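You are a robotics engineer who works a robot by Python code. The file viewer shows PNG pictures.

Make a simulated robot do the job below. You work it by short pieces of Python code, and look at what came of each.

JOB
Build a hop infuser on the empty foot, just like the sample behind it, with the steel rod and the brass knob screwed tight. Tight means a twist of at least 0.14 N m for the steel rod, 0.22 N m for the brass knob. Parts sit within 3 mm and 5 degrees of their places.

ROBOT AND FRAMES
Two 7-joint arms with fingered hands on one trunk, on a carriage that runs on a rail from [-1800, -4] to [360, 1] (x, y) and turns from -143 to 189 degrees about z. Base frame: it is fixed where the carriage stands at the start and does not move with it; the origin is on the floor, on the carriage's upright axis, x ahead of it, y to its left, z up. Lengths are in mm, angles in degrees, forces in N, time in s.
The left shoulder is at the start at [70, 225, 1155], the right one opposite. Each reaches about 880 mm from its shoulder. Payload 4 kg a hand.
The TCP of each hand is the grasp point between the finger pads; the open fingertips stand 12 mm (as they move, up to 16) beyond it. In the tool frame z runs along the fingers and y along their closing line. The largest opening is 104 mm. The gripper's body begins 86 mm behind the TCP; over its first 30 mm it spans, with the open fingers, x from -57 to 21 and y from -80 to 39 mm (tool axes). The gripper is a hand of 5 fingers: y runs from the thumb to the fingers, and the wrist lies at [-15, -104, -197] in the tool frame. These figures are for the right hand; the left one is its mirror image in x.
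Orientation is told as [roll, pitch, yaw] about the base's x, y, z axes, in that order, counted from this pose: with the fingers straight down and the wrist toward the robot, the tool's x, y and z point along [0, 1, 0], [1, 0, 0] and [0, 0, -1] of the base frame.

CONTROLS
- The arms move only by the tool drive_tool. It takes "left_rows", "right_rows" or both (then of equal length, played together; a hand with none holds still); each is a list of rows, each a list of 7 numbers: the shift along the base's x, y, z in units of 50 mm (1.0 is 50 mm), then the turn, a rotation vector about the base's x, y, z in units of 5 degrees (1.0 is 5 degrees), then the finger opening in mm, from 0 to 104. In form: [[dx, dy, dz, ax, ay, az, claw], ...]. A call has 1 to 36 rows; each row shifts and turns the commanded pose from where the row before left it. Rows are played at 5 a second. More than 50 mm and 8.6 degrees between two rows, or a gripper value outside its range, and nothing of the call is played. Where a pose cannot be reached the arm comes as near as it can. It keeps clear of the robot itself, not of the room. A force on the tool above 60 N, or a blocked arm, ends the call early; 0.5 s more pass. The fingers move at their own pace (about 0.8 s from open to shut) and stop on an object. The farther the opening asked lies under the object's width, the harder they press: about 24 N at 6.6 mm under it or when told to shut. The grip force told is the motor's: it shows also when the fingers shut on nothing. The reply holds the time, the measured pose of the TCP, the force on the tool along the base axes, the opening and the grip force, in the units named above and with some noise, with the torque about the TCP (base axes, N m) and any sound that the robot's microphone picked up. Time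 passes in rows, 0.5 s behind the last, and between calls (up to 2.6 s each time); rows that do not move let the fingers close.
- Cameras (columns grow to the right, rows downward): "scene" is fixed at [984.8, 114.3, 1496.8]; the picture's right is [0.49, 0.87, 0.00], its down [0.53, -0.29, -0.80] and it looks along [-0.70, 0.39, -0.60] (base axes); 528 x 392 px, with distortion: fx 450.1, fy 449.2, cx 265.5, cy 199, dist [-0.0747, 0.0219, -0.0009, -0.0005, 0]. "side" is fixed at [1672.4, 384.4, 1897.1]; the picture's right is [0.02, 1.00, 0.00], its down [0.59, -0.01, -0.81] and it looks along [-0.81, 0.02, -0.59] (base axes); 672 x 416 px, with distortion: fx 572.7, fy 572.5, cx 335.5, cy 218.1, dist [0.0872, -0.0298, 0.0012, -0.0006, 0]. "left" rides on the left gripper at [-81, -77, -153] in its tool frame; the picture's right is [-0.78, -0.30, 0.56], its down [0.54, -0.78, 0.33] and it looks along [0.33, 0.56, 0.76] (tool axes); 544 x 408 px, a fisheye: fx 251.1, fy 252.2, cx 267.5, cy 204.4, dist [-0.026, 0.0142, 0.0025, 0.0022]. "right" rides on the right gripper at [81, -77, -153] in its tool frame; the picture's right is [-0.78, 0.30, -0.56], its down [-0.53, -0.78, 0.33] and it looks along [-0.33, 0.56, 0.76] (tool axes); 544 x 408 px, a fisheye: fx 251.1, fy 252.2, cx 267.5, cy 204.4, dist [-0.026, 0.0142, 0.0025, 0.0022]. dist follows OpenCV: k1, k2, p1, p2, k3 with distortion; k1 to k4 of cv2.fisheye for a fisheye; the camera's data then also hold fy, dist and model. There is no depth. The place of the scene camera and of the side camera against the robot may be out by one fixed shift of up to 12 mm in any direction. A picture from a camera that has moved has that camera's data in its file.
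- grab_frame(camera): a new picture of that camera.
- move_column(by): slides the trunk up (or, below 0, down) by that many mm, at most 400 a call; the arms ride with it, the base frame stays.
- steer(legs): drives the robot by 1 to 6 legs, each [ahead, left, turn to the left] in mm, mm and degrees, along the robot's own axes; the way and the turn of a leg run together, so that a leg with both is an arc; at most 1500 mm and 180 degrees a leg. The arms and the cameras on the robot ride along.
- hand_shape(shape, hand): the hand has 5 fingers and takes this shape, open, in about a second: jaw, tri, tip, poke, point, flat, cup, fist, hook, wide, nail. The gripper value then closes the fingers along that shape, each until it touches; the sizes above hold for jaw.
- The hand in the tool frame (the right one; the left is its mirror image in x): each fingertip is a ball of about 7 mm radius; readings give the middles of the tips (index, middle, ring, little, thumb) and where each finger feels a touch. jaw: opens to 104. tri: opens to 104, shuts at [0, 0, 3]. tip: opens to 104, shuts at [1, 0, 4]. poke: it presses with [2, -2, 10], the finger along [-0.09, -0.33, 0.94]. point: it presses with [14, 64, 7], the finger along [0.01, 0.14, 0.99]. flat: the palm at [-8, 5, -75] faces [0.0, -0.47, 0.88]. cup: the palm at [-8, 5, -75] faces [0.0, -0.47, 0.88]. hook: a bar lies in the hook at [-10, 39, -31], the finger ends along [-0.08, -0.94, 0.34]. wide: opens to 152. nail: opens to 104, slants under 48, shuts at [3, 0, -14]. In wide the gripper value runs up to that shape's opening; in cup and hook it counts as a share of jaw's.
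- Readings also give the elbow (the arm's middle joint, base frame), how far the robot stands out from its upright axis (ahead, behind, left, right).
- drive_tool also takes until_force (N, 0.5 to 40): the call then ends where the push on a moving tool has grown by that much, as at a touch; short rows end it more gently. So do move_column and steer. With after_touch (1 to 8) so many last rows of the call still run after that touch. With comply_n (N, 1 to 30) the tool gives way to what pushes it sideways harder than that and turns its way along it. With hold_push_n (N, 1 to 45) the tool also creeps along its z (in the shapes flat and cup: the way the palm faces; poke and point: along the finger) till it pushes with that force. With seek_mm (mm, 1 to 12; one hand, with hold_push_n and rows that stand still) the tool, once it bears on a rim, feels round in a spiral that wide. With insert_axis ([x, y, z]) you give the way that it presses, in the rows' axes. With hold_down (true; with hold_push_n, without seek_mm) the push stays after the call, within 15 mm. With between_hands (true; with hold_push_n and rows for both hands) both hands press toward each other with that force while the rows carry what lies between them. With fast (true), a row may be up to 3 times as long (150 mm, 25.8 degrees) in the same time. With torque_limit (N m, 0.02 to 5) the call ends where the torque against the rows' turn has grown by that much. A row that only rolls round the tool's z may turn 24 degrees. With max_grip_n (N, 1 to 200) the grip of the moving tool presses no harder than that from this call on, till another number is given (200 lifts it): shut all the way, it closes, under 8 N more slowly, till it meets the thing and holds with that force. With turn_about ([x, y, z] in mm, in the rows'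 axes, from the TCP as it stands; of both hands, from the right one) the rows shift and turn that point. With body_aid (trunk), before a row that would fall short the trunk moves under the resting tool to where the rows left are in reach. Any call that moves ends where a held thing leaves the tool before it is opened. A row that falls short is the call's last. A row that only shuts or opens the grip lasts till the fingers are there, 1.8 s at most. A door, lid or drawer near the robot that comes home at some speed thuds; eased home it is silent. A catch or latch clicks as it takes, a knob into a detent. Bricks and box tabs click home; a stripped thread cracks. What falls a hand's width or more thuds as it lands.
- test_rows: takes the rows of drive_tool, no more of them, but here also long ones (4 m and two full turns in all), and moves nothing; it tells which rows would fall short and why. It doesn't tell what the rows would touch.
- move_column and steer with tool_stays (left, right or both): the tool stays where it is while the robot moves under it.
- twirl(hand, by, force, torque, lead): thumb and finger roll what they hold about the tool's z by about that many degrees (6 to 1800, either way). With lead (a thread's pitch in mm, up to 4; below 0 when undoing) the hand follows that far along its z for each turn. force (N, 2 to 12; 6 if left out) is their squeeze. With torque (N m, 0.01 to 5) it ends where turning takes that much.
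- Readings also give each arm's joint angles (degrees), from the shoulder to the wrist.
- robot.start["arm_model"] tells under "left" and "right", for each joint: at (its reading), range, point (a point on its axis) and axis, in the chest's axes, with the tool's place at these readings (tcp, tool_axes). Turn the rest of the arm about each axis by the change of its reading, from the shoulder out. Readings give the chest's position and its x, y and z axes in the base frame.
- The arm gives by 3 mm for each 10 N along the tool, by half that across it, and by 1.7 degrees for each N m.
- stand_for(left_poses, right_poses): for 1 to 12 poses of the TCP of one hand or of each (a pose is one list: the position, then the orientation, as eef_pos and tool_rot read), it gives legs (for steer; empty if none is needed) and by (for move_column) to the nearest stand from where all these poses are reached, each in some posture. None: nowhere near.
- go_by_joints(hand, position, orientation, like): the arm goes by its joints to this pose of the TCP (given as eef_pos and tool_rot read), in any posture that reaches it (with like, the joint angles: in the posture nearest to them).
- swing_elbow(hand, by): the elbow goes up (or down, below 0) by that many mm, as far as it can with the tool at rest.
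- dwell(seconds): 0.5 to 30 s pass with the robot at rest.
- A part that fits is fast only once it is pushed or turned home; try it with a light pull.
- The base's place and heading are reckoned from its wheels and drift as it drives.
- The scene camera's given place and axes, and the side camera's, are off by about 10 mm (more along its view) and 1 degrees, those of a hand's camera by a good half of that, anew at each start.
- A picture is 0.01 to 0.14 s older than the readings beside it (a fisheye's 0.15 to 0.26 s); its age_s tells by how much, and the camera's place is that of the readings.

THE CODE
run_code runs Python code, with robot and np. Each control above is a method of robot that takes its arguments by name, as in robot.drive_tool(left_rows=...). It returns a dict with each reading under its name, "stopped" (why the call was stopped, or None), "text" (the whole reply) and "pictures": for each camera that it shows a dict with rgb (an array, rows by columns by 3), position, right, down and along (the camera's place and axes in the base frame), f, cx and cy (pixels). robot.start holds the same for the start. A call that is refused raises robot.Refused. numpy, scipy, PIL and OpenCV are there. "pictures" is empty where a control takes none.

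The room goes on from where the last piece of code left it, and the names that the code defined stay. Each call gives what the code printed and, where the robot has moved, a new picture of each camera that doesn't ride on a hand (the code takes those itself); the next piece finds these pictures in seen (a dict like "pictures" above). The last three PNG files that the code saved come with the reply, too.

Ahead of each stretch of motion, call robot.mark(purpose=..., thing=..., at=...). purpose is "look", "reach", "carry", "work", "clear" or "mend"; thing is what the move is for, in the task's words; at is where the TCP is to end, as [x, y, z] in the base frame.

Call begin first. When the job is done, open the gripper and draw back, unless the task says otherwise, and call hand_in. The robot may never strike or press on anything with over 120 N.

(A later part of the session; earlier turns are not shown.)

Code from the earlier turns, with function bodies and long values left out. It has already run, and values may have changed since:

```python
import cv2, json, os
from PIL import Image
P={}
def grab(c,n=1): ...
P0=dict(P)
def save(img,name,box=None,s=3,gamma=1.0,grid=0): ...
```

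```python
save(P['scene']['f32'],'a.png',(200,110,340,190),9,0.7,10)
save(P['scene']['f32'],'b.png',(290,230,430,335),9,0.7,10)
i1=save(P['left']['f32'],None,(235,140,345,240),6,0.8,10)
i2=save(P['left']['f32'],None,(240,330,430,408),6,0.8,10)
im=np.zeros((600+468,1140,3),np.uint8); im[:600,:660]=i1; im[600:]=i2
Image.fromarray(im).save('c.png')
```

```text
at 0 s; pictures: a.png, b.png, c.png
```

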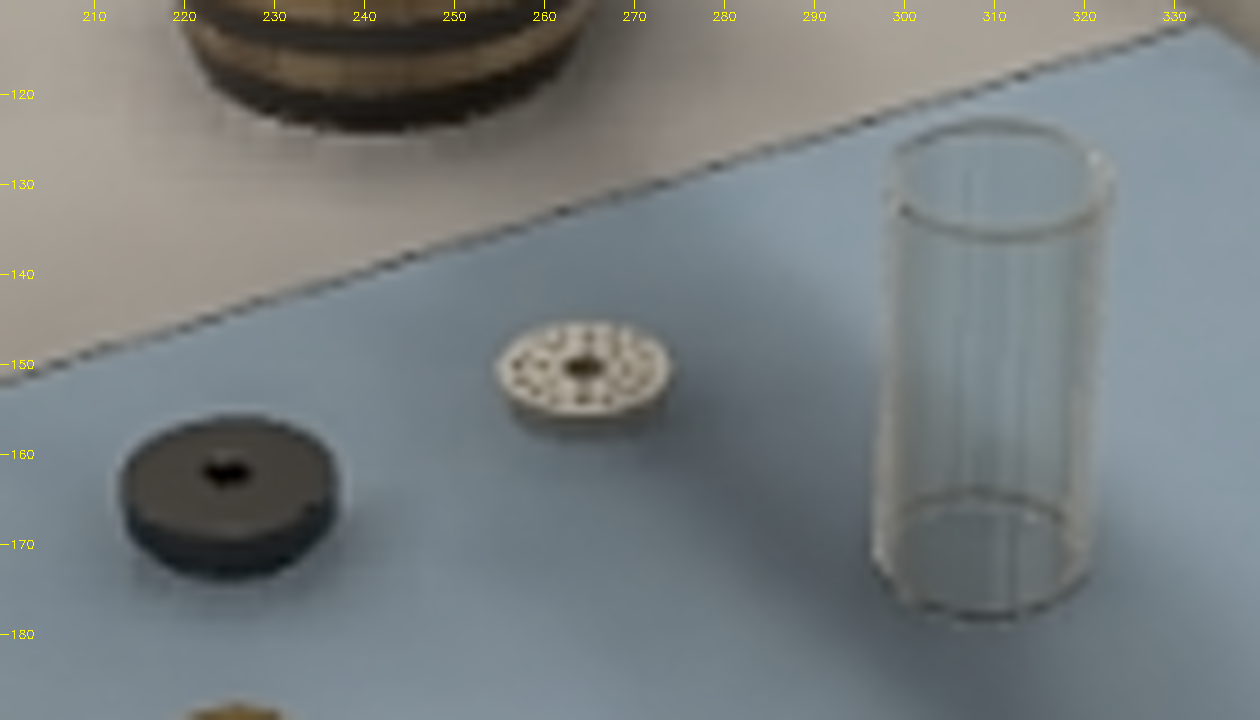

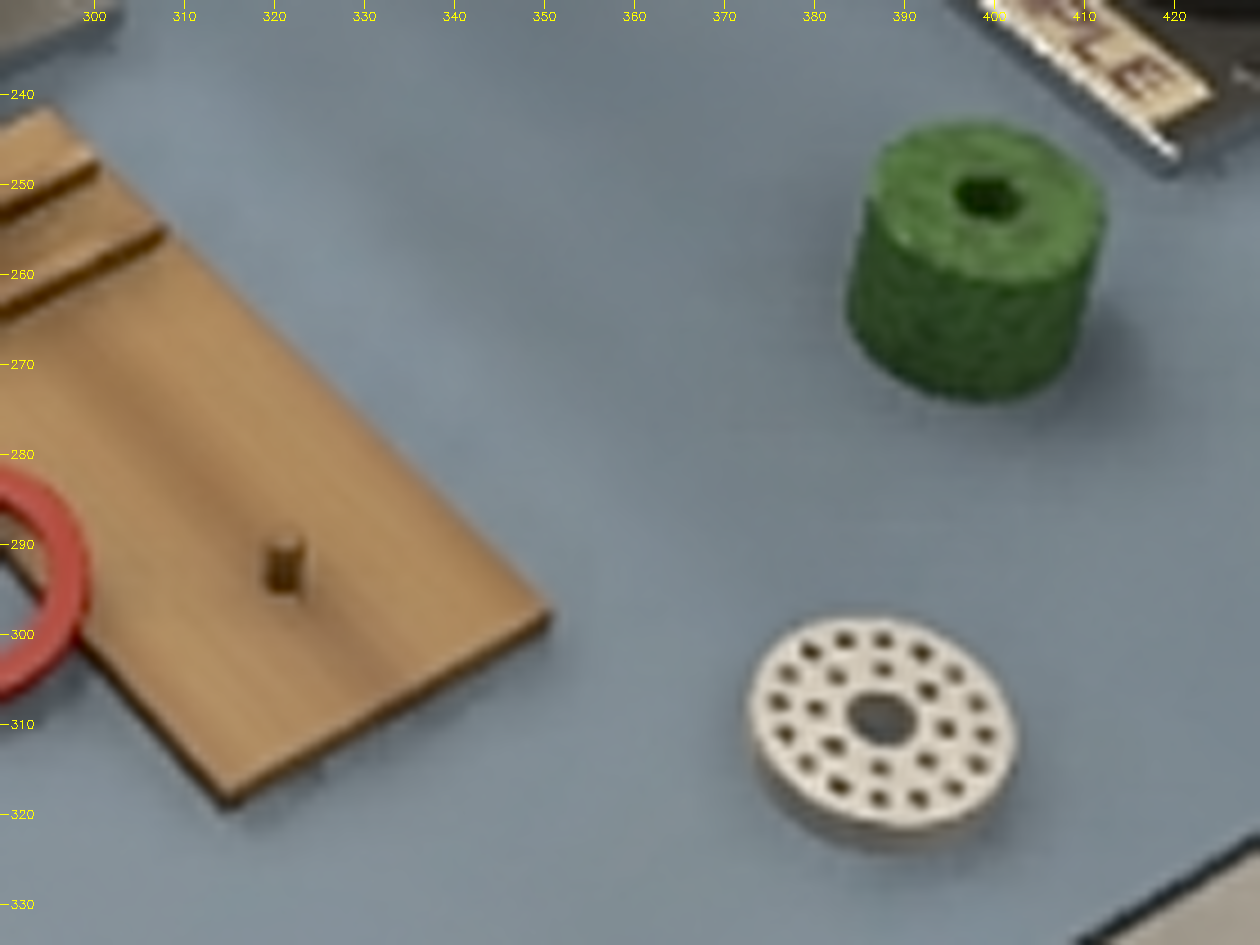

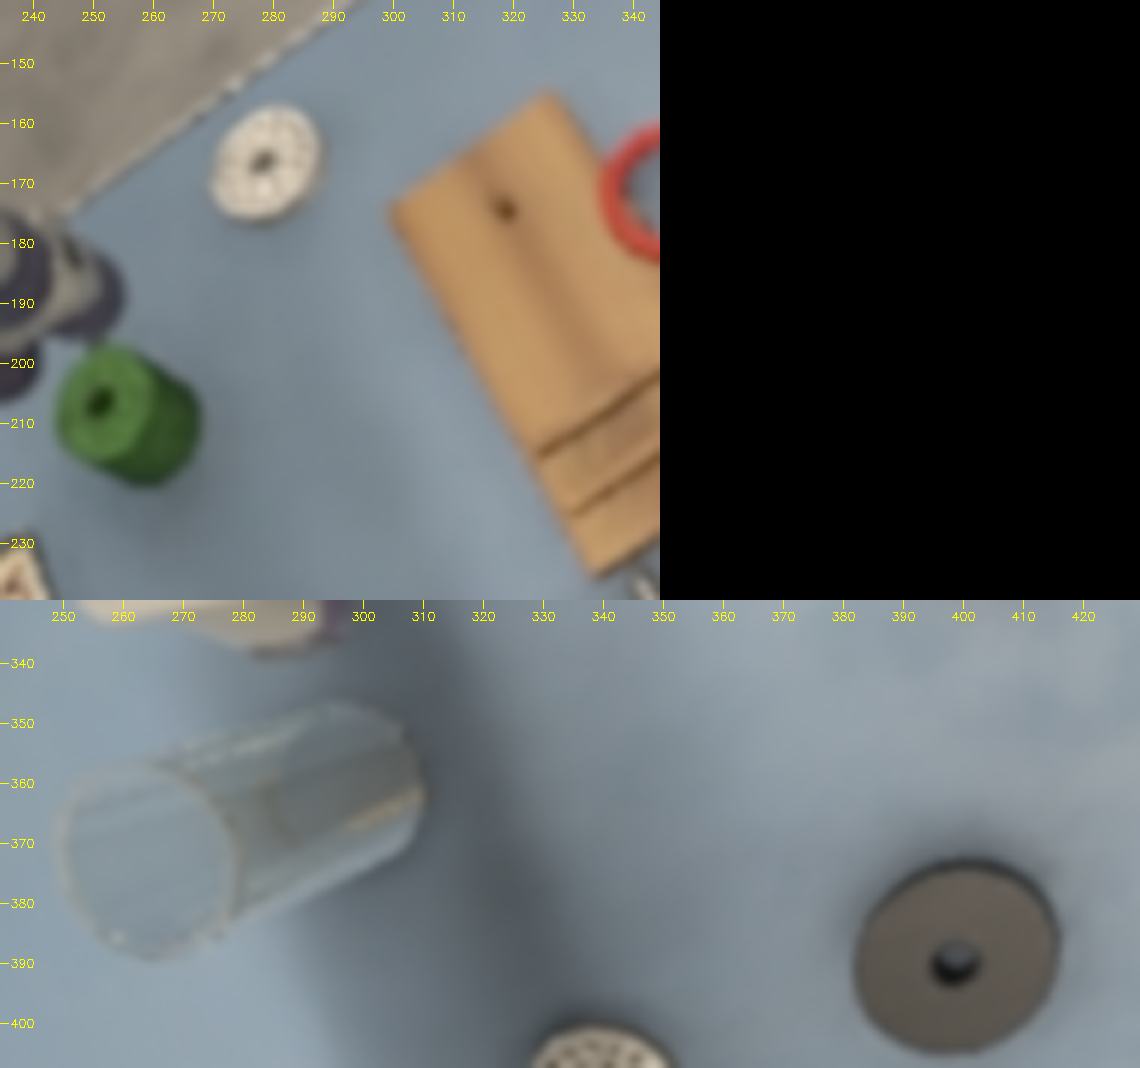

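```python
from scipy.optimize import least_squares
from scipy.spatial.transform import Rotation as Rot
np.set_printoptions(precision=2,suppress=True,linewidth=160)
def camR(p): 
    R=np.array([p['right'],p['down'],p['along']]).T
    u,s,vt=np.linalg.svd(R); return u@vt
def proj(p,X,corr=None):
    X=np.atleast_2d(np.array(X,float)); R=camR(p); t=np.array(p['position'],float)
    if corr is None: corr=p.get('corr')
    if corr is not None:
        t=t+R@corr[:3]; R=R@Rot.from_rotvec(np.radians(corr[3:6])).as_matrix()
    c=(X-t)@R; d=p['dist']
    if p['model']=='fisheye':
        r=np.hypot(c[:,0],c[:,1]); th=np.arctan2(r,c[:,2])
        td=th*(1+d[0]*th**2+d[1]*th**4+d[2]*th**6+d[3]*th**8)
        x=c[:,0]/np.maximum(r,1e-9)*td; y=c[:,1]/np.maximum(r,1e-9)*td
    else:
        a=c[:,0]/c[:,2]; b=c[:,1]/c[:,2]; r2=a*a+b*b
        k=1+d[0]*r2+d[1]*r2**2+d[4]*r2**3
        x=a*k+2*d[2]*a*b+d[3]*(r2+2*a*a); y=b*k+d[2]*(r2+2*b*b)+2*d[3]*a*b
    return np.stack([p['f']*x+p['cx'],p['fy']*y+p['cy']],1)
def onplane(p,uv,z,corr=None):
    R=camR(p); t=np.array(p['position'],float)
    if corr is None: corr=p.get('corr')
    if corr is not None:
        t=t+R@corr[:3]; R=R@Rot.from_rotvec(np.radians(corr[3:6])).as_matrix()
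    K=np.array([[p['f'],0,p['cx']],[0,p['fy'],p['cy']],[0,0,1.]])
    uv=np.array(uv,float).reshape(-1,1,2)
    if p['model']=='fisheye': n=cv2.fisheye.undistortPoints(uv,K,np.array(p['dist'],float))
    else: n=cv2.undistortPoints(uv,K,np.array(p['dist'],float))
    n=n.reshape(-1,2); d=np.c_[n,np.ones(len(n))]@R.T
    return (t+d*((z-t[2])/d[:,2])[:,None]).squeeze()
def U(x0,y0,s): return lambda X,Y:(x0+(X+0.5)/s-0.5,y0+(Y+0.5)/s-0.5)
sa=U(170,180,8); sb=U(200,110,9); sc=U(290,230,9); sd=U(375,120,9)
da=U(290,170,8); db=U(420,200,11)
la=U(290,140,6); lb=U(235,140,6); lc=U(240,230,6)
ra=U(0,70,6)
OBS={
'yellow':{'scene':sa(177,212),'side':da(154,342),'left':la(938,818)},
'knob':{'scene':sa(449,103),'side':da(385,337),'left':la(688,1045)},
'rodtop':{'scene':sa(540,182),'side':da(222,362),'left':la(485,171)},
'hextop':{'scene':sa(570,642),'side':da(223,679),'left':la(574,381),'right':ra(187,980)},
'stud':{'scene':sa(793,220),'side':da(507,467),'left':la(365,730)},
'footrim':{'scene':sa(794,223),'side':da(508,471),'left':la(371,733)},
'pl1':{'scene':sa(484,319),'side':da(324,482),'left':la(667,797)},
'pl2':{'scene':sa(682,561),'side':da(329,659),'left':la(500,492),'right':ra(73,955)},
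'pl3':{'scene':sa(1071,402),'side':da(650,655),'left':la(201,679)},
'sc2':{'scene':sa(778,482),'side':da(431,638),'left':la(418,573)},
'sc3':{'scene':sa(1020,386),'side':da(622,635),'left':la(226,688)},
'b1':{'scene':sa(732,624),'side':da(335,705),'left':la(466,441)},
'b2':{'scene':sa(1001,492),'side':da(563,696),'left':la(265,579)},
'b3':{'scene':sc(230,796),'side':da(366,1047),'left':la(222,89),'right':ra(437,434)},
'b4':{'scene':sc(552,611),'side':da(612,1038),'left':la(57,210),'right':ra(275,319)},
'ring':{'scene':sa(909,916),'side':da(306,899),'left':la(350,190),'right':ra(336,629)},
'sieveA':{'scene':sc(882,719),'side':da(737,1153),'left':lb(265,162),'right':ra(325,164)},
'green':{'scene':sc(987,198),'side':da(1000,917),'left':lb(101,403)},
'cap':{'scene':sb(227,473),'side':da(518,176),'left':lc(956,963)},
'sieveB':{'scene':sb(584,367),'side':da(803,179)},
'tubetop':{'scene':sb(1000,179),'side':da(986,124),'left':lc(147,858)},
'tubebot':{'scene':sb(982,556),'side':da(966,376)},
'sknob':{'scene':sd(622,170),'side':db(556,187)},
'spl2':{'scene':sd(410,1147),'side':db(214,998)},
'spl1':{'scene':sd(72,876),'side':db(139,706)},
}
names=list(OBS); cams=['scene','side','left','right']
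def tri(ob,corr={}):
    f=lambda X: np.concatenate([proj(P0[c],X,corr.get(c))[0]-np.array(uv) for c,uv in ob.items()])
    r=least_squares(f,[300,450,850]); return r.x,r.fun
X0=[]
for n in names:
    x,f=tri(OBS[n]); X0.append(x); print(n,x,f)
X0=np.array(X0)
sig={'scene':[10,10,14,1,1,1],'side':[10,10,14,1,1,1],'left':[4,4,5,.5,.5,.5],'right':[4,4,5,.5,.5,.5]}
def res(v):
    C={c:v[6*i:6*i+6] for i,c in enumerate(cams)}; X=v[24:].reshape(-1,3); r=[]
    for i,n in enumerate(names):
        for c,uv in OBS[n].items(): r.append((proj(P0[c],X[i],C[c])[0]-uv)/0.3)
    for c in cams: r.append(C[c]/np.array(sig[c]))
    ix=names.index
    r.append(np.array([X[ix('yellow'),2]-X[ix('green'),2],X[ix('sieveA'),2]-X[ix('sieveB'),2],X[ix('pl1'),2]-X[ix('spl1'),2],X[ix('pl2'),2]-X[ix('spl2'),2],X[ix('pl1'),2]-X[ix('pl2'),2],X[ix('b1'),2]-X[ix('b3'),2],X[ix('b2'),2]-X[ix('b4'),2],X[ix('b1'),2]-X[ix('b2'),2]])/0.5)
    r.append((X[ix('rodtop'),:2]-X[ix('hextop'),:2])/0.5);r.append((X[ix('tubetop'),:2]-X[ix('tubebot'),:2])/0.5)
    return np.concatenate(r)
r=least_squares(res,np.r_[np.zeros(24),X0.ravel()],loss='soft_l1')
CORR={c:r.x[6*i:6*i+6] for i,c in enumerate(cams)}; print(CORR)
X=r.x[24:].reshape(-1,3); PT=dict(zip(names,X))
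for n in names: print(n,PT[n],np.concatenate([proj(P0[c],PT[n],CORR[c])[0]-uv for c,uv in OBS[n].items()]))
```

```text
yellow [258.69 339.13 908.42] [-1.69  3.39  1.18 -4.71 -1.46  0.16]
knob [240.7  425.45 898.78] [-1.95  4.28  0.81 -5.24 -1.85  0.19]
rodtop [ 428.84  364.61 1022.14] [-2.97  4.37  0.29 -5.68 -3.05  0.97]
hextop [431.22 362.5  880.47] [-3.98  6.47  0.33 -3.36 -1.   -0.6  -5.19 -1.39]
stud [359.99 466.37 923.42] [-2.57  4.58  1.02 -4.87 -2.47  0.42]
footrim [359.12 466.33 921.3 ] [-2.92  4.79  0.85 -4.96 -2.88  0.52]
pl1 [306.81 402.61 878.69] [-2.34  4.15  1.33 -5.02 -2.11  0.31]
pl2 [415.71 400.21 875.04] [-4.18  6.86  0.49 -3.05 -0.77 -0.55 -5.41 -1.69]
pl3 [413.83 516.99 879.64] [-3.13  5.09  1.69 -4.81 -3.11  0.44]
sc2 [404.91 437.99 882.19] [-2.07  4.41  1.01 -4.98 -2.36  0.61]
sc3 [405.26 508.22 882.86] [-2.51  4.91  1.91 -5.05 -2.32  0.28]
b1 [436.19 405.77 876.15] [-2.96  4.07  1.85 -4.5  -2.79  0.58]
b2 [432.55 484.55 878.  ] [-2.96  5.12  1.47 -5.11 -3.2   0.65]
b3 [607.85 412.23 873.48] [-4.99  6.24  1.79 -3.51 -2.38  0.19 -4.44 -2.99]
b4 [604.68 490.86 874.63] [-4.51  7.06  1.77 -4.04 -2.41  0.41 -3.99 -3.09]
ring [538.05 392.01 874.79] [-4.41  6.35  1.02 -3.73 -1.77 -0.05 -4.67 -2.31]
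sieveA [659.35 526.98 877.84] [-4.64  7.28  2.3  -4.11 -2.78  0.44 -3.84 -3.6 ]
green [583.79 617.78 910.18] [-2.99  6.16  2.89 -5.49 -3.63  0.1 ]
cap [120.86 480.82 893.64] [-1.16  4.38  0.37 -5.28 -1.34  0.03]
sieveB [125.41 595.76 895.21] [ 0.77  4.51  0.53 -5.74]
tubetop [237.82 646.96 990.58] [-2.14  6.55  0.57 -5.57 -2.46  0.32]
tubebot [250.64 647.37 886.6 ] [ 0.52  4.73  1.01 -5.91]
sknob [ 531.01  741.07 1090.58] [ 0.83  6.12  1.1  -8.23]
spl2 [585.63 680.84 894.82] [-0.22  5.59  2.69 -6.91]
spl1 [478.31 679.7  893.26] [ 0.06  5.53  2.13 -6.85]
{'scene': array([-5.2 ,  6.81,  9.27, -0.78, -0.37,  0.99]), 'side': array([-1.61, -4.19, -7.88,  0.11, -0.11, -0.39]), 'left': array([ 0.79, -0.44,  1.59, -0.05,  0.33, -0.73]), 'right': array([-0.52, -0.9 , -3.1 , -0.34, -0.16, -0.03])}
yellow [259.25 330.78 899.87] [-0.04 -0.03  0.29  0.08  0.08 -0.04]
knob [240.17 418.01 889.08] [-0.06  0.15  0.04 -0.2  -0.06  0.  ]
rodtop [ 431.79  357.63 1015.52] [-0.05  0.09 -0.46 -0.41 -0.03  0.14]
hextop [431.5  357.43 877.25] [ 0.22  0.08  0.06 -0.09 -0.   -0.07  0.02 -0.01]
stud [360.59 459.19 914.91] [ 0.13 -0.28 -0.01  0.3   0.15 -0.03]
footrim [359.76 459.12 912.81] [-0.22 -0.05 -0.18  0.21 -0.29  0.05]
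pl1 [307.54 394.28 870.97] [-0.16 -0.1   0.15 -0.36 -0.1  -0.18]
pl2 [415.67 395.17 871.48] [-0.09  0.21  0.19  0.33  0.15 -0.01 -0.25 -0.02]
pl3 [413.9  508.87 870.87] [-0.3  -0.09  0.01  0.31 -0.2  -0.  ]
sc2 [406.13 429.86 874.26] [ 0.91 -0.05 -0.43 -0.02  0.14  0.04]
sc3 [405.2  499.99 873.95] [ 0.16 -0.17  0.24  0.06  0.71 -0.1 ]
b1 [437.58 396.76 869.13] [-0.12 -0.21  0.08  0.17 -0.03 -0.1 ]
b2 [432.96 476.19 869.39] [-0.04  0.28 -0.27 -0.03 -0.22  0.22]
b3 [607.76 405.02 869.02] [-0.25 -0.09  0.15  0.12  0.   -0.01  0.04 -0.17]
b4 [604.11 483.7  869.45] [ 0.12  0.04 -0.06 -0.14 -0.09  0.09  0.13  0.15]
ring [538.18 385.76 870.73] [ 0.18  0.02 -0.01 -0.21  0.08  0.05  0.12  0.03]
sieveA [658.34 519.16 871.89] [ 0.01  0.07 -0.11 -0.01 -0.12 -0.03 -0.13  0.03]
green [582.13 609.26 899.87] [ 0.05 -0.14  0.07  0.07  0.21 -0.06]
cap [117.43 474.26 881.68] [ 0.14  0.07 -0.07 -0.1   0.04  0.02]
sieveB [106.08 592.17 871.89] [ 0.02  0.06 -0.01 -0.09]
tubetop [236.08 642.21 980.64] [-0.05 -0.01  0.16  0.14 -0.07  0.03]
tubebot [236.1  642.41 864.84] [ 0.   -0.09 -0.41  0.09]
sknob [ 517.84  741.62 1067.78] [ 0.01  0.05  0.01 -0.06]
spl2 [574.95 676.56 871.59] [-0.11  0.07  0.15  0.03]
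spl1 [466.58 675.3  870.92] [ 0.05  0.13 -0.   -0.27]
at 0 s; pictures: none, as the robot has not moved
```

```python
for c in cams: P0[c]['corr']=CORR[c]
def circ(c,r,n=60,normal=None):
    a=np.linspace(0,2*np.pi,n,endpoint=False); v=np.c_[r*np.cos(a),r*np.sin(a),0*a]
    if normal is not None:
        normal=np.array(normal,float); normal/=np.linalg.norm(normal)
        ax=np.cross([0,0,1],normal); s=np.linalg.norm(ax)
        if s>1e-9: v=Rot.from_rotvec(ax/s*np.arctan2(s,normal[2])).apply(v)
    return v+np.array(c,float)
def overlay(p,curves,box,s,name=None,gamma=0.7,grid=10,col=(255,0,255)):
    img=save(p.get('f32',p['rgb']),None,box,s,gamma,grid)
    for cv in curves:
        uv=proj(p,cv); q=(uv-np.array(box[:2])+0.5)*s-0.5
        for x,y in q:
            if abs(x)<1e4 and abs(y)<1e4: cv2.circle(img,(int(round(x)),int(round(y))),1,col,-1)
    if name: Image.fromarray(img).save(name)
    return img
def mosaic(ims,name,W=1500):
    rows=[];cur=[];w=0
    for im in ims:
        if w+im.shape[1]>W and cur: rows.append(cur);cur=[];w=0
        cur.append(im);w+=im.shape[1]
    rows.append(cur)
    H=sum(max(i.shape[0] for i in r) for r in rows); Wd=max(sum(i.shape[1] for i in r) for r in rows)
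    out=np.zeros((H,Wd,3),np.uint8);y=0
    for r in rows:
        x=0
        for i in r: out[y:y+i.shape[0],x:x+i.shape[1]]=i; x+=i.shape[1]
        y+=max(i.shape[0] for i in r)
    Image.fromarray(out).save(name)
def autobox(p,curves,m=5):
    uv=np.vstack([proj(p,c) for c in curves]); H,W=p['rgb'].shape[:2]
    return (int(max(0,uv[:,0].min()-m)),int(max(0,uv[:,1].min()-m)),int(min(W,uv[:,0].max()+m)),int(min(H,uv[:,1].max()+m)))
def stack(xy,lst,n=40): return [circ([xy[0],xy[1],z],d/2,n) for z,d in lst]
T=864.5
M={'yellow':stack(PT['yellow'],[(900,46),(T,46),(900,14)]),
'green':stack(PT['green'],[(900,46),(T,46),(900,14)]),
'sieveA':stack(PT['sieveA'],[(872,46),(T,46),(872,13)]),
'sieveB':stack(PT['sieveB'],[(872,46),(T,46),(872,13)]),
'cap':stack(PT['cap'],[(881.5,58),(871,58),(881.5,13)]),
'knob':stack(PT['knob'],[(889,36),(879,36),(T,20)]),
'tube':stack(PT['tubetop'],[(980.6,56),(T,56)]),
'foot':stack(PT['footrim'],[(913,74),(913,60),(871,74)]),
'ring':[circ(PT['ring'],r,40,[0,-0.12,1]) for r in (28,21)],
'rod':stack(PT['hextop'],[(877,28),(T,28),(877,11),(1002,11),(1015.5,6)],20)}
ims=[overlay(P0['scene'],M[k],autobox(P0['scene'],M[k]),9) for k in M]
mosaic(ims,'a.png')
ims=[overlay(P0['left'],M[k],autobox(P0['left'],M[k]),8) for k in M]
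mosaic(ims,'b.png')
S=stack(PT['sknob'],[(1067.8,36),(1057.8,36),(1043,58),(1033,58),(913,74),(871,74)])
mosaic([overlay(P0[c],S,autobox(P0[c],S),11) for c in ['scene','side']],'c.png')
```

```text
at 0 s; pictures: a.png, b.png, c.png
```

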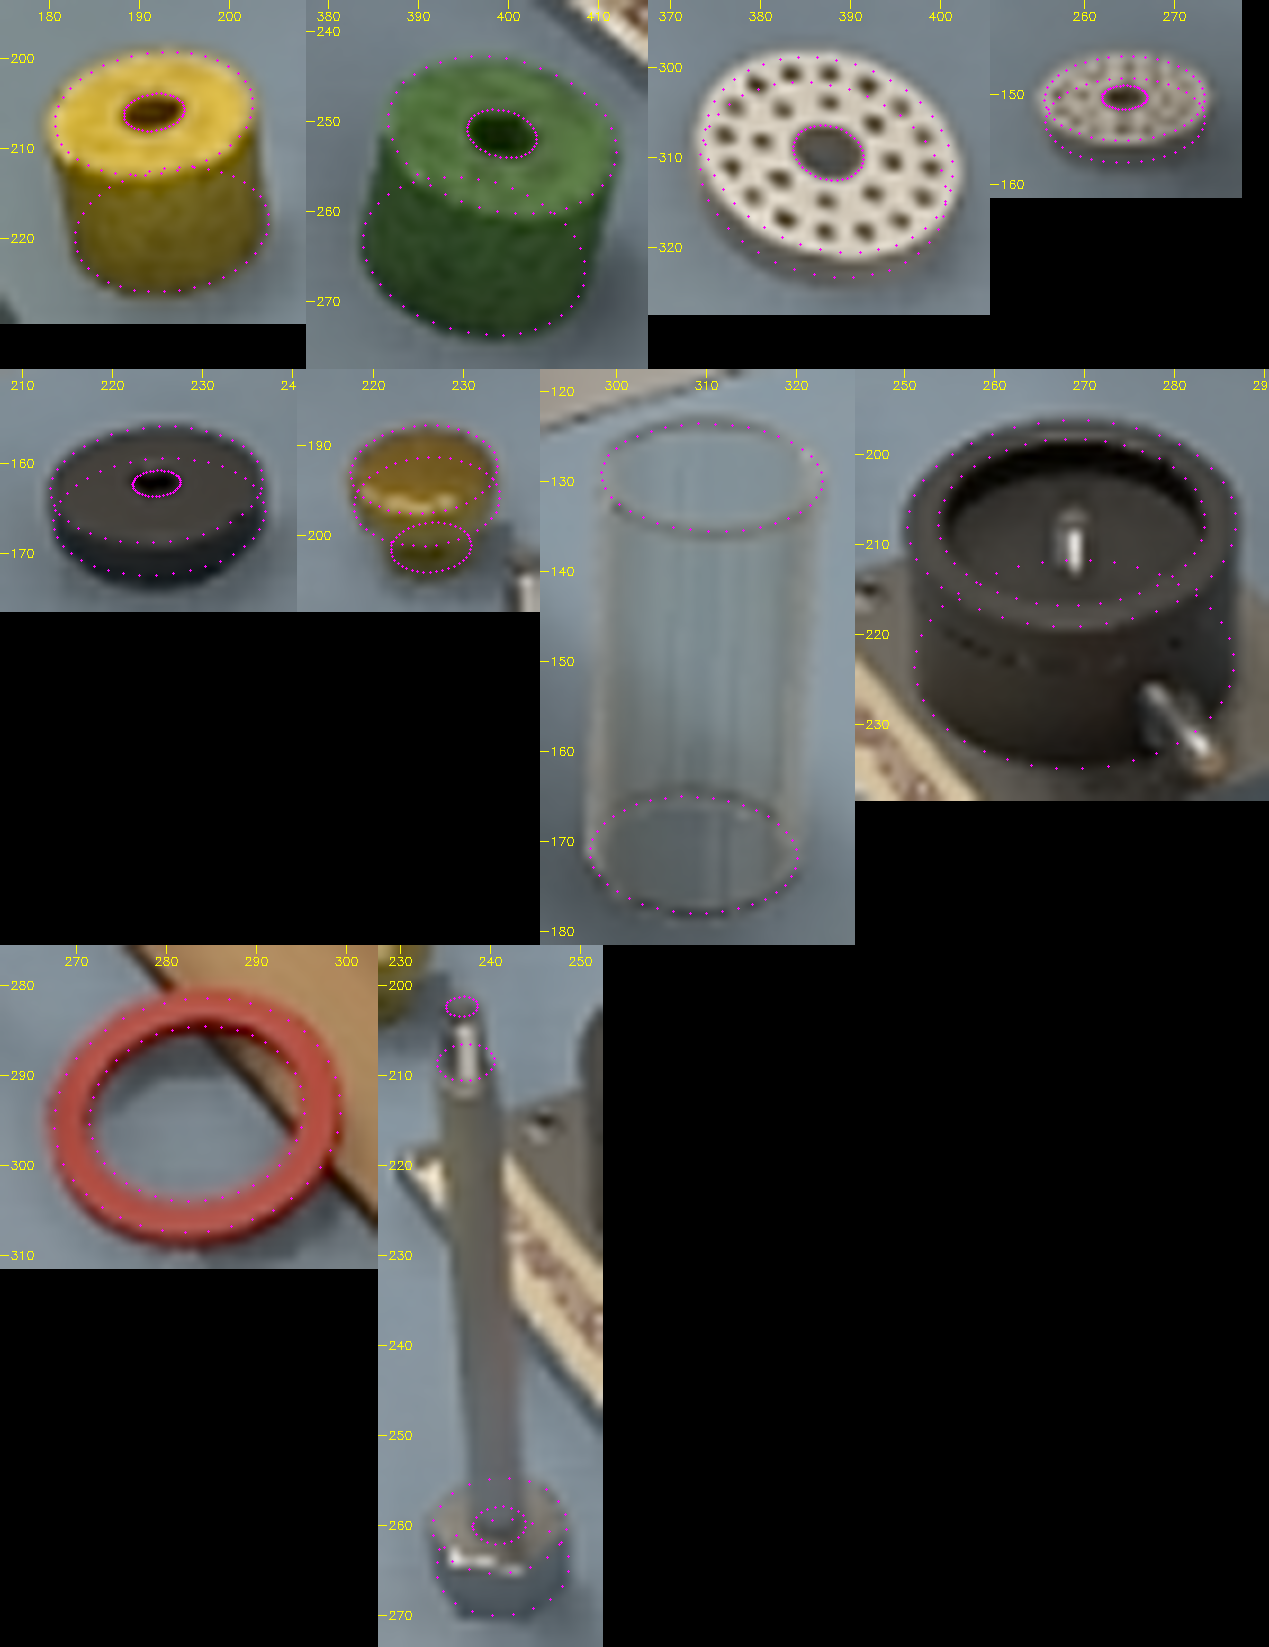

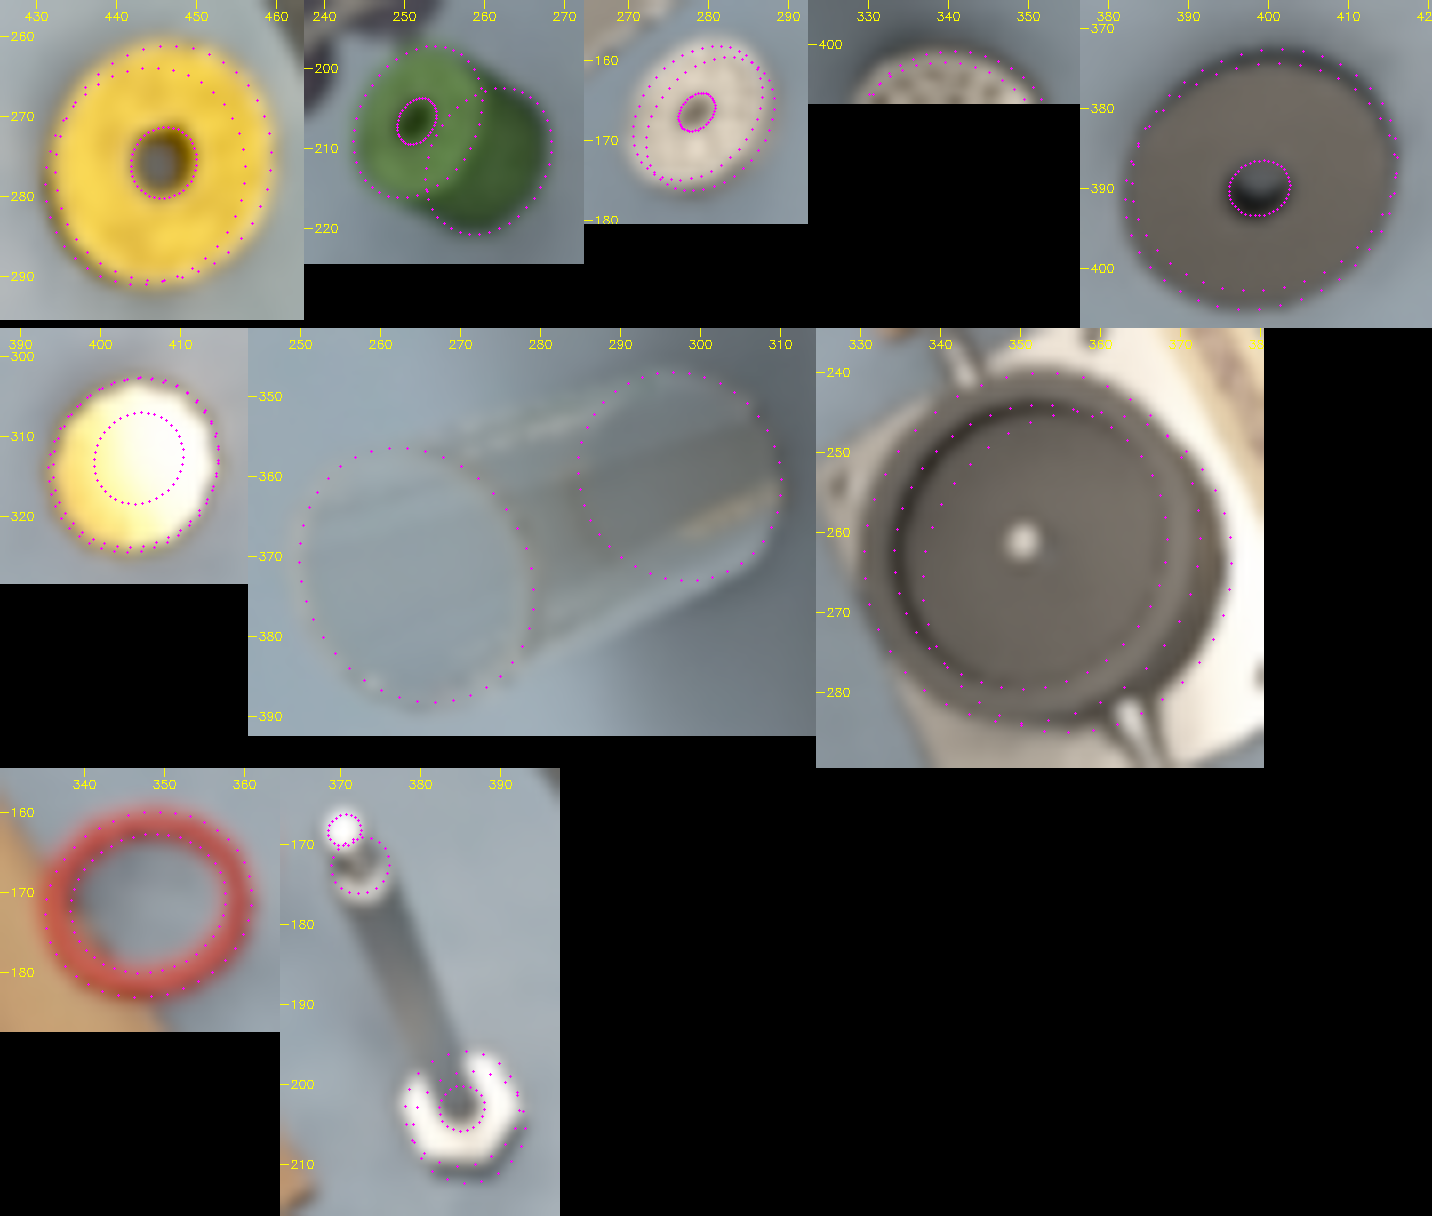

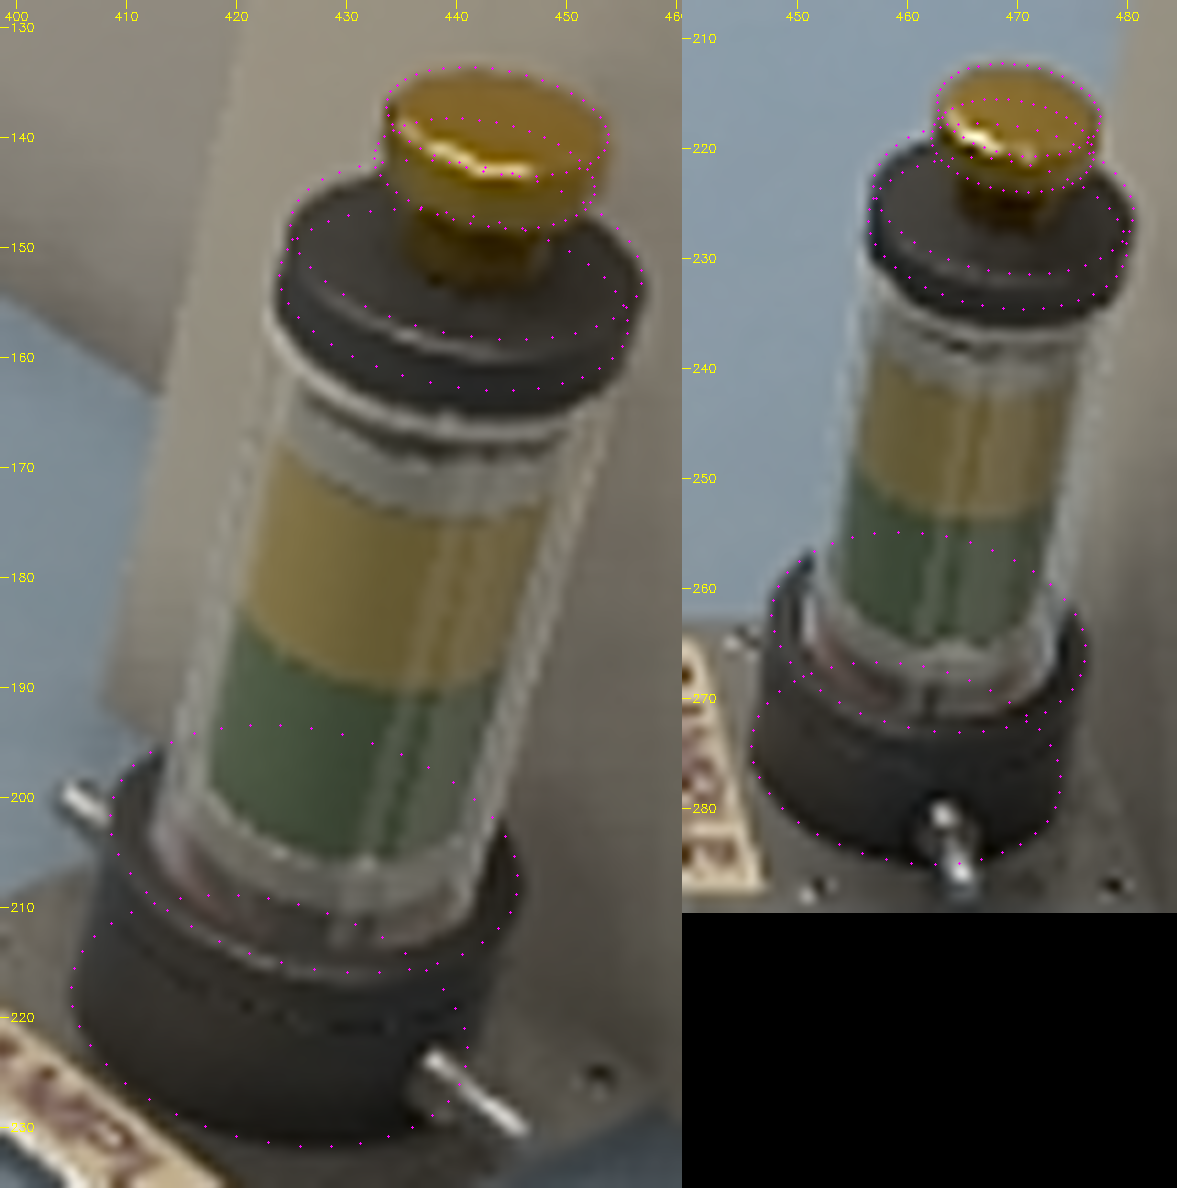

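```python
AM=robot.start['arm_model']
R0=np.array([[0,1,0],[1,0,0],[0,0,-1.]]).T
def rpy2R(rpy): return Rot.from_euler('xyz',rpy,degrees=True).as_matrix()@R0
def R2rpy(R): return Rot.from_matrix(R@R0.T).as_euler('xyz',degrees=True)
def fk(h,q,full=False):
    m=AM[h]; R=np.eye(3); t=np.zeros(3); pts=[]
    for i in range(7):
        a=np.array(m['axis'][i]); a=a/np.linalg.norm(a); p=np.array(m['point'][i])
        pts.append(R@p+t)
        Ri=Rot.from_rotvec(a*np.radians(q[i]-m['at'][i])).as_matrix()
        t=R@(p-Ri@p)+t; R=R@Ri
    out=(R@np.array(m['tcp'])+t, R@np.array(m['tool_axes']).T)
    return out+(np.array(pts),) if full else out
def ik(h,pos,R,chest,heading,q0=None,w=0.02):
    m=AM[h]; rg=np.array(m['range']); Rc=Rot.from_euler('z',heading,degrees=True).as_matrix()
    p=Rc.T@(np.array(pos)-chest); Rr=Rc.T@R
    if q0 is None: q0=np.array(m['at'])
    mid=rg.mean(1); half=(rg[:,1]-rg[:,0])/2
    def f(q):
        a,b=fk(h,q); return np.r_[a-p,Rot.from_matrix(b@Rr.T).as_rotvec()*200,w*50*((q-mid)/half)**3]
    r=least_squares(f,np.clip(q0,rg[:,0]+.1,rg[:,1]-.1),bounds=(rg[:,0],rg[:,1]))
    return r.x,np.linalg.norm(r.fun[:6]),np.min(np.minimum(r.x-rg[:,0],rg[:,1]-r.x)),Rc@fk(h,r.x,True)[2][3]+chest
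def toolR(yaw,tilt=0,h='right',pitch=0):
    # tilt: about the closing line, body leaning to the little-finger side
    s=1 if h=='right' else -1
    return rpy2R([0,0,yaw])@Rot.from_euler('y',s*tilt,degrees=True).as_matrix()@Rot.from_euler('x',pitch,degrees=True).as_matrix()
print(toolR(90,30),toolR(90,30,'left'))
poses={'right':[('ring',[538,386,874],180,0),('ring',[538,386,874],150,0),('footring',[360,459,925],180,0),('footring',[360,459,925],135,0),('rod',[431,357,990],120,0),('rodhi',[360,459,1060],120,0),('rodhi',[360,459,1040],90,0),('rodhi',[360,459,1040],150,0),('sA',[658,519,872],110,30),('sAhi',[360,459,1075],120,30),('sAlo',[360,459,925],120,30),('green',[582,609,890],110,30)],
'left':[('yel',[259,331,890],60,30),('yelhi',[360,459,1090],60,30),('sB',[106,592,872],70,30),('tube',[236,642,960],70,0),('tubehi',[360,459,1165],60,0),('cap',[117,474,876],70,0),('knob',[240,418,885],60,0),('knobhi',[360,459,1075],60,0)]}
for dz in (0,120,240):
    print('dz',dz)
    for h in poses:
        for n,p,y,t in poses[h]:
            q,e,mg,el=ik(h,p,toolR(y,t,h),np.array([350,0,1155+dz]),90)
            print(' ',h,n,y,t,np.round(q),'err %.1f margin %.0f'%(e,mg),np.round(el))
print(robot.stand_for(left_poses=[list(p)+list(R2rpy(toolR(y,t,'left'))) for n,p,y,t in poses['left']],right_poses=[list(p)+list(R2rpy(toolR(y,t,'right'))) for n,p,y,t in poses['right']]))
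```

```text
[[-0.87  0.   -0.5 ]
 [ 0.    1.    0.  ]
 [ 0.5   0.   -0.87]] [[-0.87  0.    0.5 ]
 [ 0.    1.   -0.  ]
 [-0.5   0.   -0.87]]
dz 0
  right ring 180 0 [ 121.   53. -147.  136. -117.   24. -172.] err 63.6 margin 0 [ 841.  260. 1250.]
  right ring 150 0 [ 123.   66. -146.  134. -104.   26. -172.] err 0.1 margin 0 [ 881.  205. 1222.]
  right footring 180 0 [ 126.   20. -142.  119.  -90.    5. -172.] err 42.6 margin 0 [ 677.  340. 1335.]
  right footring 135 0 [  92.   36.  -99.  123. -121.   57. -128.] err 0.0 margin 21 [ 760.  356. 1164.]
  right rod 120 0 [  89.   46.  -79.  144. -113.   83. -112.] err 14.8 margin 0 [ 806.  320. 1153.]
  right rodhi 120 0 [ 111.   33.  -93.  122. -103.   70. -115.] err 0.0 margin 22 [ 744.  346. 1261.]
  right rodhi 90 0 [ 120.   23. -103.  122. -104.   80.  -79.] err 0.0 margin 22 [ 687.  352. 1310.]
  right rodhi 150 0 [  99.   38.  -86.  117.  -92.   61. -157.] err 0.0 margin 15 [ 768.  347. 1202.]
  right sA 110 30 [  22.   63.  -22.  101.  -90.   59. -172.] err 15.2 margin 0 [ 875.  147. 1014.]
  right sAhi 120 30 [  92.   46.  -76.  119.  -91.   57. -123.] err 0.0 margin 25 [ 804.  322. 1167.]
  right sAlo 120 30 [  76.   47.  -86.  120. -111.   44. -123.] err 0.0 margin 24 [ 809.  311. 1096.]
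  right green 110 30 [  49.   51.  -46.   86.  -90.   58. -172.] err 0.7 margin 0 [ 831.  249. 1019.]
  left yel 60 30 [ 33.  67. -54. 143.  59. -49.  50.] err 0.0 margin 1 [-181.  162. 1036.]
  left yelhi 60 30 [-51. 142.  62. 117. 110. -30.  53.] err 0.0 margin 5 [ -72.  291. 1323.]
  left sB 70 30 [ 43.  52. -40.  88.  89. -59.   6.] err 0.0 margin 56 [-135.  229. 1004.]
  left tube 70 0 [-66. 147.  56.  95.  80. -39.  50.] err 6.1 margin 0 [ -46.  343. 1264.]
  left tubehi 60 0 [-56. 147.  90. 114.  93. -69.  57.] err 17.3 margin 0 [ -43.  317. 1319.]
  left cap 70 0 [ 52.  69. -63. 128.  50. -61.  42.] err 0.0 margin 16 [-186.  184. 1077.]
  left knob 60 0 [ 65.  54. -79. 137.  43. -71.  55.] err 0.0 margin 7 [-138.  267. 1066.]
  left knobhi 60 0 [-66. 147.  86. 121.  79. -66.  65.] err 13.4 margin 0 [ -44.  341. 1274.]
dz 120
  right ring 180 0 [ 100.   51. -147.  122. -132.   11. -172.] err 40.8 margin 0 [ 832.  293. 1296.]
  right ring 150 0 [  79.   66. -120.  123. -127.   24. -167.] err 0.0 margin 5 [ 879.  219. 1237.]
  right footring 180 0 [ 110.   14. -147.  103. -164.  -11. -106.] err 6.4 margin 0 [ 648.  388. 1372.]
  right footring 135 0 [  74.   35. -100.  116. -140.   52. -128.] err 0.0 margin 24 [ 754.  348. 1191.]
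  right rod 120 0 [  68.   48.  -90.  144. -146.   77. -111.] err 5.6 margin 0 [ 814.  294. 1183.]
  right rodhi 120 0 [  95.   33.  -99.  125. -125.   67. -109.] err 0.0 margin 19 [ 743.  365. 1300.]
  right rodhi 90 0 [ 104.   20. -111.  123. -124.   80.  -70.] err 0.0 margin 21 [ 674.  388. 1348.]
  right rodhi 150 0 [  95.   37. -103.  119. -109.   46. -150.] err 0.0 margin 22 [ 766.  352. 1296.]
  right sA 110 30 [  37.   67.  -61.   95.  -90.   33. -172.] err 32.1 margin 0 [ 882.  166. 1162.]
  right sAhi 120 30 [  79.   47.  -84.  121. -107.   46. -123.] err 0.0 margin 23 [ 809.  313. 1231.]
  right sAlo 120 30 [  62.   44.  -89.  111. -124.   34. -126.] err 0.0 margin 33 [ 796.  298. 1153.]
  right green 110 30 [  50.   51.  -65.   81.  -90.   39. -172.] err 19.7 margin 0 [ 828.  249. 1134.]
  left yel 60 30 [ 14.  59. -53. 130.  48. -39.  38.] err 0.0 margin 14 [-159.  127. 1095.]
  left yelhi 60 30 [-61. 145.  52. 120.  75. -17.  77.] err 0.0 margin 2 [ -56.  329. 1403.]
  left sB 70 30 [ 30.  41. -31.  76.  83. -56.  -8.] err 0.0 margin 59 [ -91.  217. 1057.]
  left tube 70 0 [ 63.  34. -71.  90.  47. -62.  36.] err 0.0 margin 53 [ -51.  333. 1149.]
  left tubehi 60 0 [-66. 147.  81. 123.  75. -62.  68.] err 14.7 margin 0 [ -44.  342. 1393.]
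  left cap 70 0 [ 28.  61. -55. 118.  34. -52.  39.] err 0.0 margin 26 [-164.  164. 1122.]
  left knob 60 0 [ 33.  49. -66. 127.  24. -65.  44.] err 0.0 margin 17 [-119.  207. 1081.]
  left knobhi 60 0 [-66. 147.  64. 127.  59. -48.  79.] err 30.0 margin 0 [ -45.  343. 1387.]
dz 240
  right ring 180 0 [  83.   41. -147.   98. -164.  -10. -144.] err 10.4 margin 0 [ 791.  328. 1345.]
  right ring 150 0 [  59.   57. -114.  106. -145.   14. -157.] err 0.0 margin 15 [ 849.  239. 1285.]
  right footring 180 0 [  92.   11. -147.   89. -161.  -10. -118.] err 0.0 margin 0 [ 630.  406. 1388.]
  right footring 135 0 [  56.   32.  -98.  103. -153.   44. -132.] err 0.0 margin 11 [ 737.  318. 1227.]
  right rod 120 0 [  35.   47.  -78.  132. -164.   69. -125.] err 7.4 margin 0 [ 811.  215. 1196.]
  right rodhi 120 0 [  76.   32. -101.  119. -145.   65. -109.] err 0.0 margin 19 [ 740.  358. 1318.]
  right rodhi 90 0 [  86.   19. -116.  116. -143.   79.  -67.] err 0.0 margin 21 [ 667.  396. 1363.]
  right rodhi 150 0 [  83.   34. -110.  112. -127.   37. -144.] err 0.0 margin 28 [ 751.  358. 1352.]
  right sA 110 30 [  72.   48. -136.   66. -148.  -29.  -93.] err 0.0 margin 11 [ 819.  291. 1307.]
  right sAhi 120 30 [  65.   45.  -89.  114. -121.   37. -125.] err 0.0 margin 30 [ 801.  302. 1288.]
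  right sAlo 120 30 [  52.   38.  -94.   96. -129.   22. -131.] err 0.0 margin 35 [ 768.  289. 1220.]
  right green 110 30 [  75.   33. -139.   54. -148.  -29.  -80.] err 0.0 margin 8 [ 747.  349. 1303.]
  left yel 60 30 [  7.  50. -57. 110.  49. -27.  23.] err 0.0 margin 34 [-125.  111. 1167.]
  left yelhi 60 30 [ 47.  38. -64. 114.  57. -53.  47.] err 0.0 margin 30 [ -72.  279. 1212.]
  left sB 70 30 [ 27.  27. -22.  54.  81. -54. -31.] err 0.0 margin 50 [ -24.  226. 1132.]
  left tube 70 0 [ 47.  28. -62.  78.  36. -53.  29.] err 0.0 margin 51 [ -17.  303. 1191.]
  left tubehi 60 0 [-66. 147.  59. 127.  53. -44.  83.] err 39.3 margin 0 [ -46.  343. 1505.]
  left cap 70 0 [ 15.  49. -50. 101.  25. -41.  32.] err 0.0 margin 43 [-122.  142. 1172.]
  left knob 60 0 [ 14.  40. -56. 110.  14. -51.  33.] err 0.0 margin 34 [ -79.  145. 1133.]
  left knobhi 60 0 [ 64.  29. -85. 119.  34. -74.  61.] err 0.0 margin 25 [ -24.  346. 1262.]
{'stopped': None, 'text': 'legs: [[297.8, 0.7, 0.0], [0.0, 0.0, 90.0]]\nby: 200.0', 'legs': [[297.8, 0.7, 0.0], [0.0, 0.0, 90.0]], 'by': 200.0, 'pictures': {}}
at 0 s; pictures: scene, side
```

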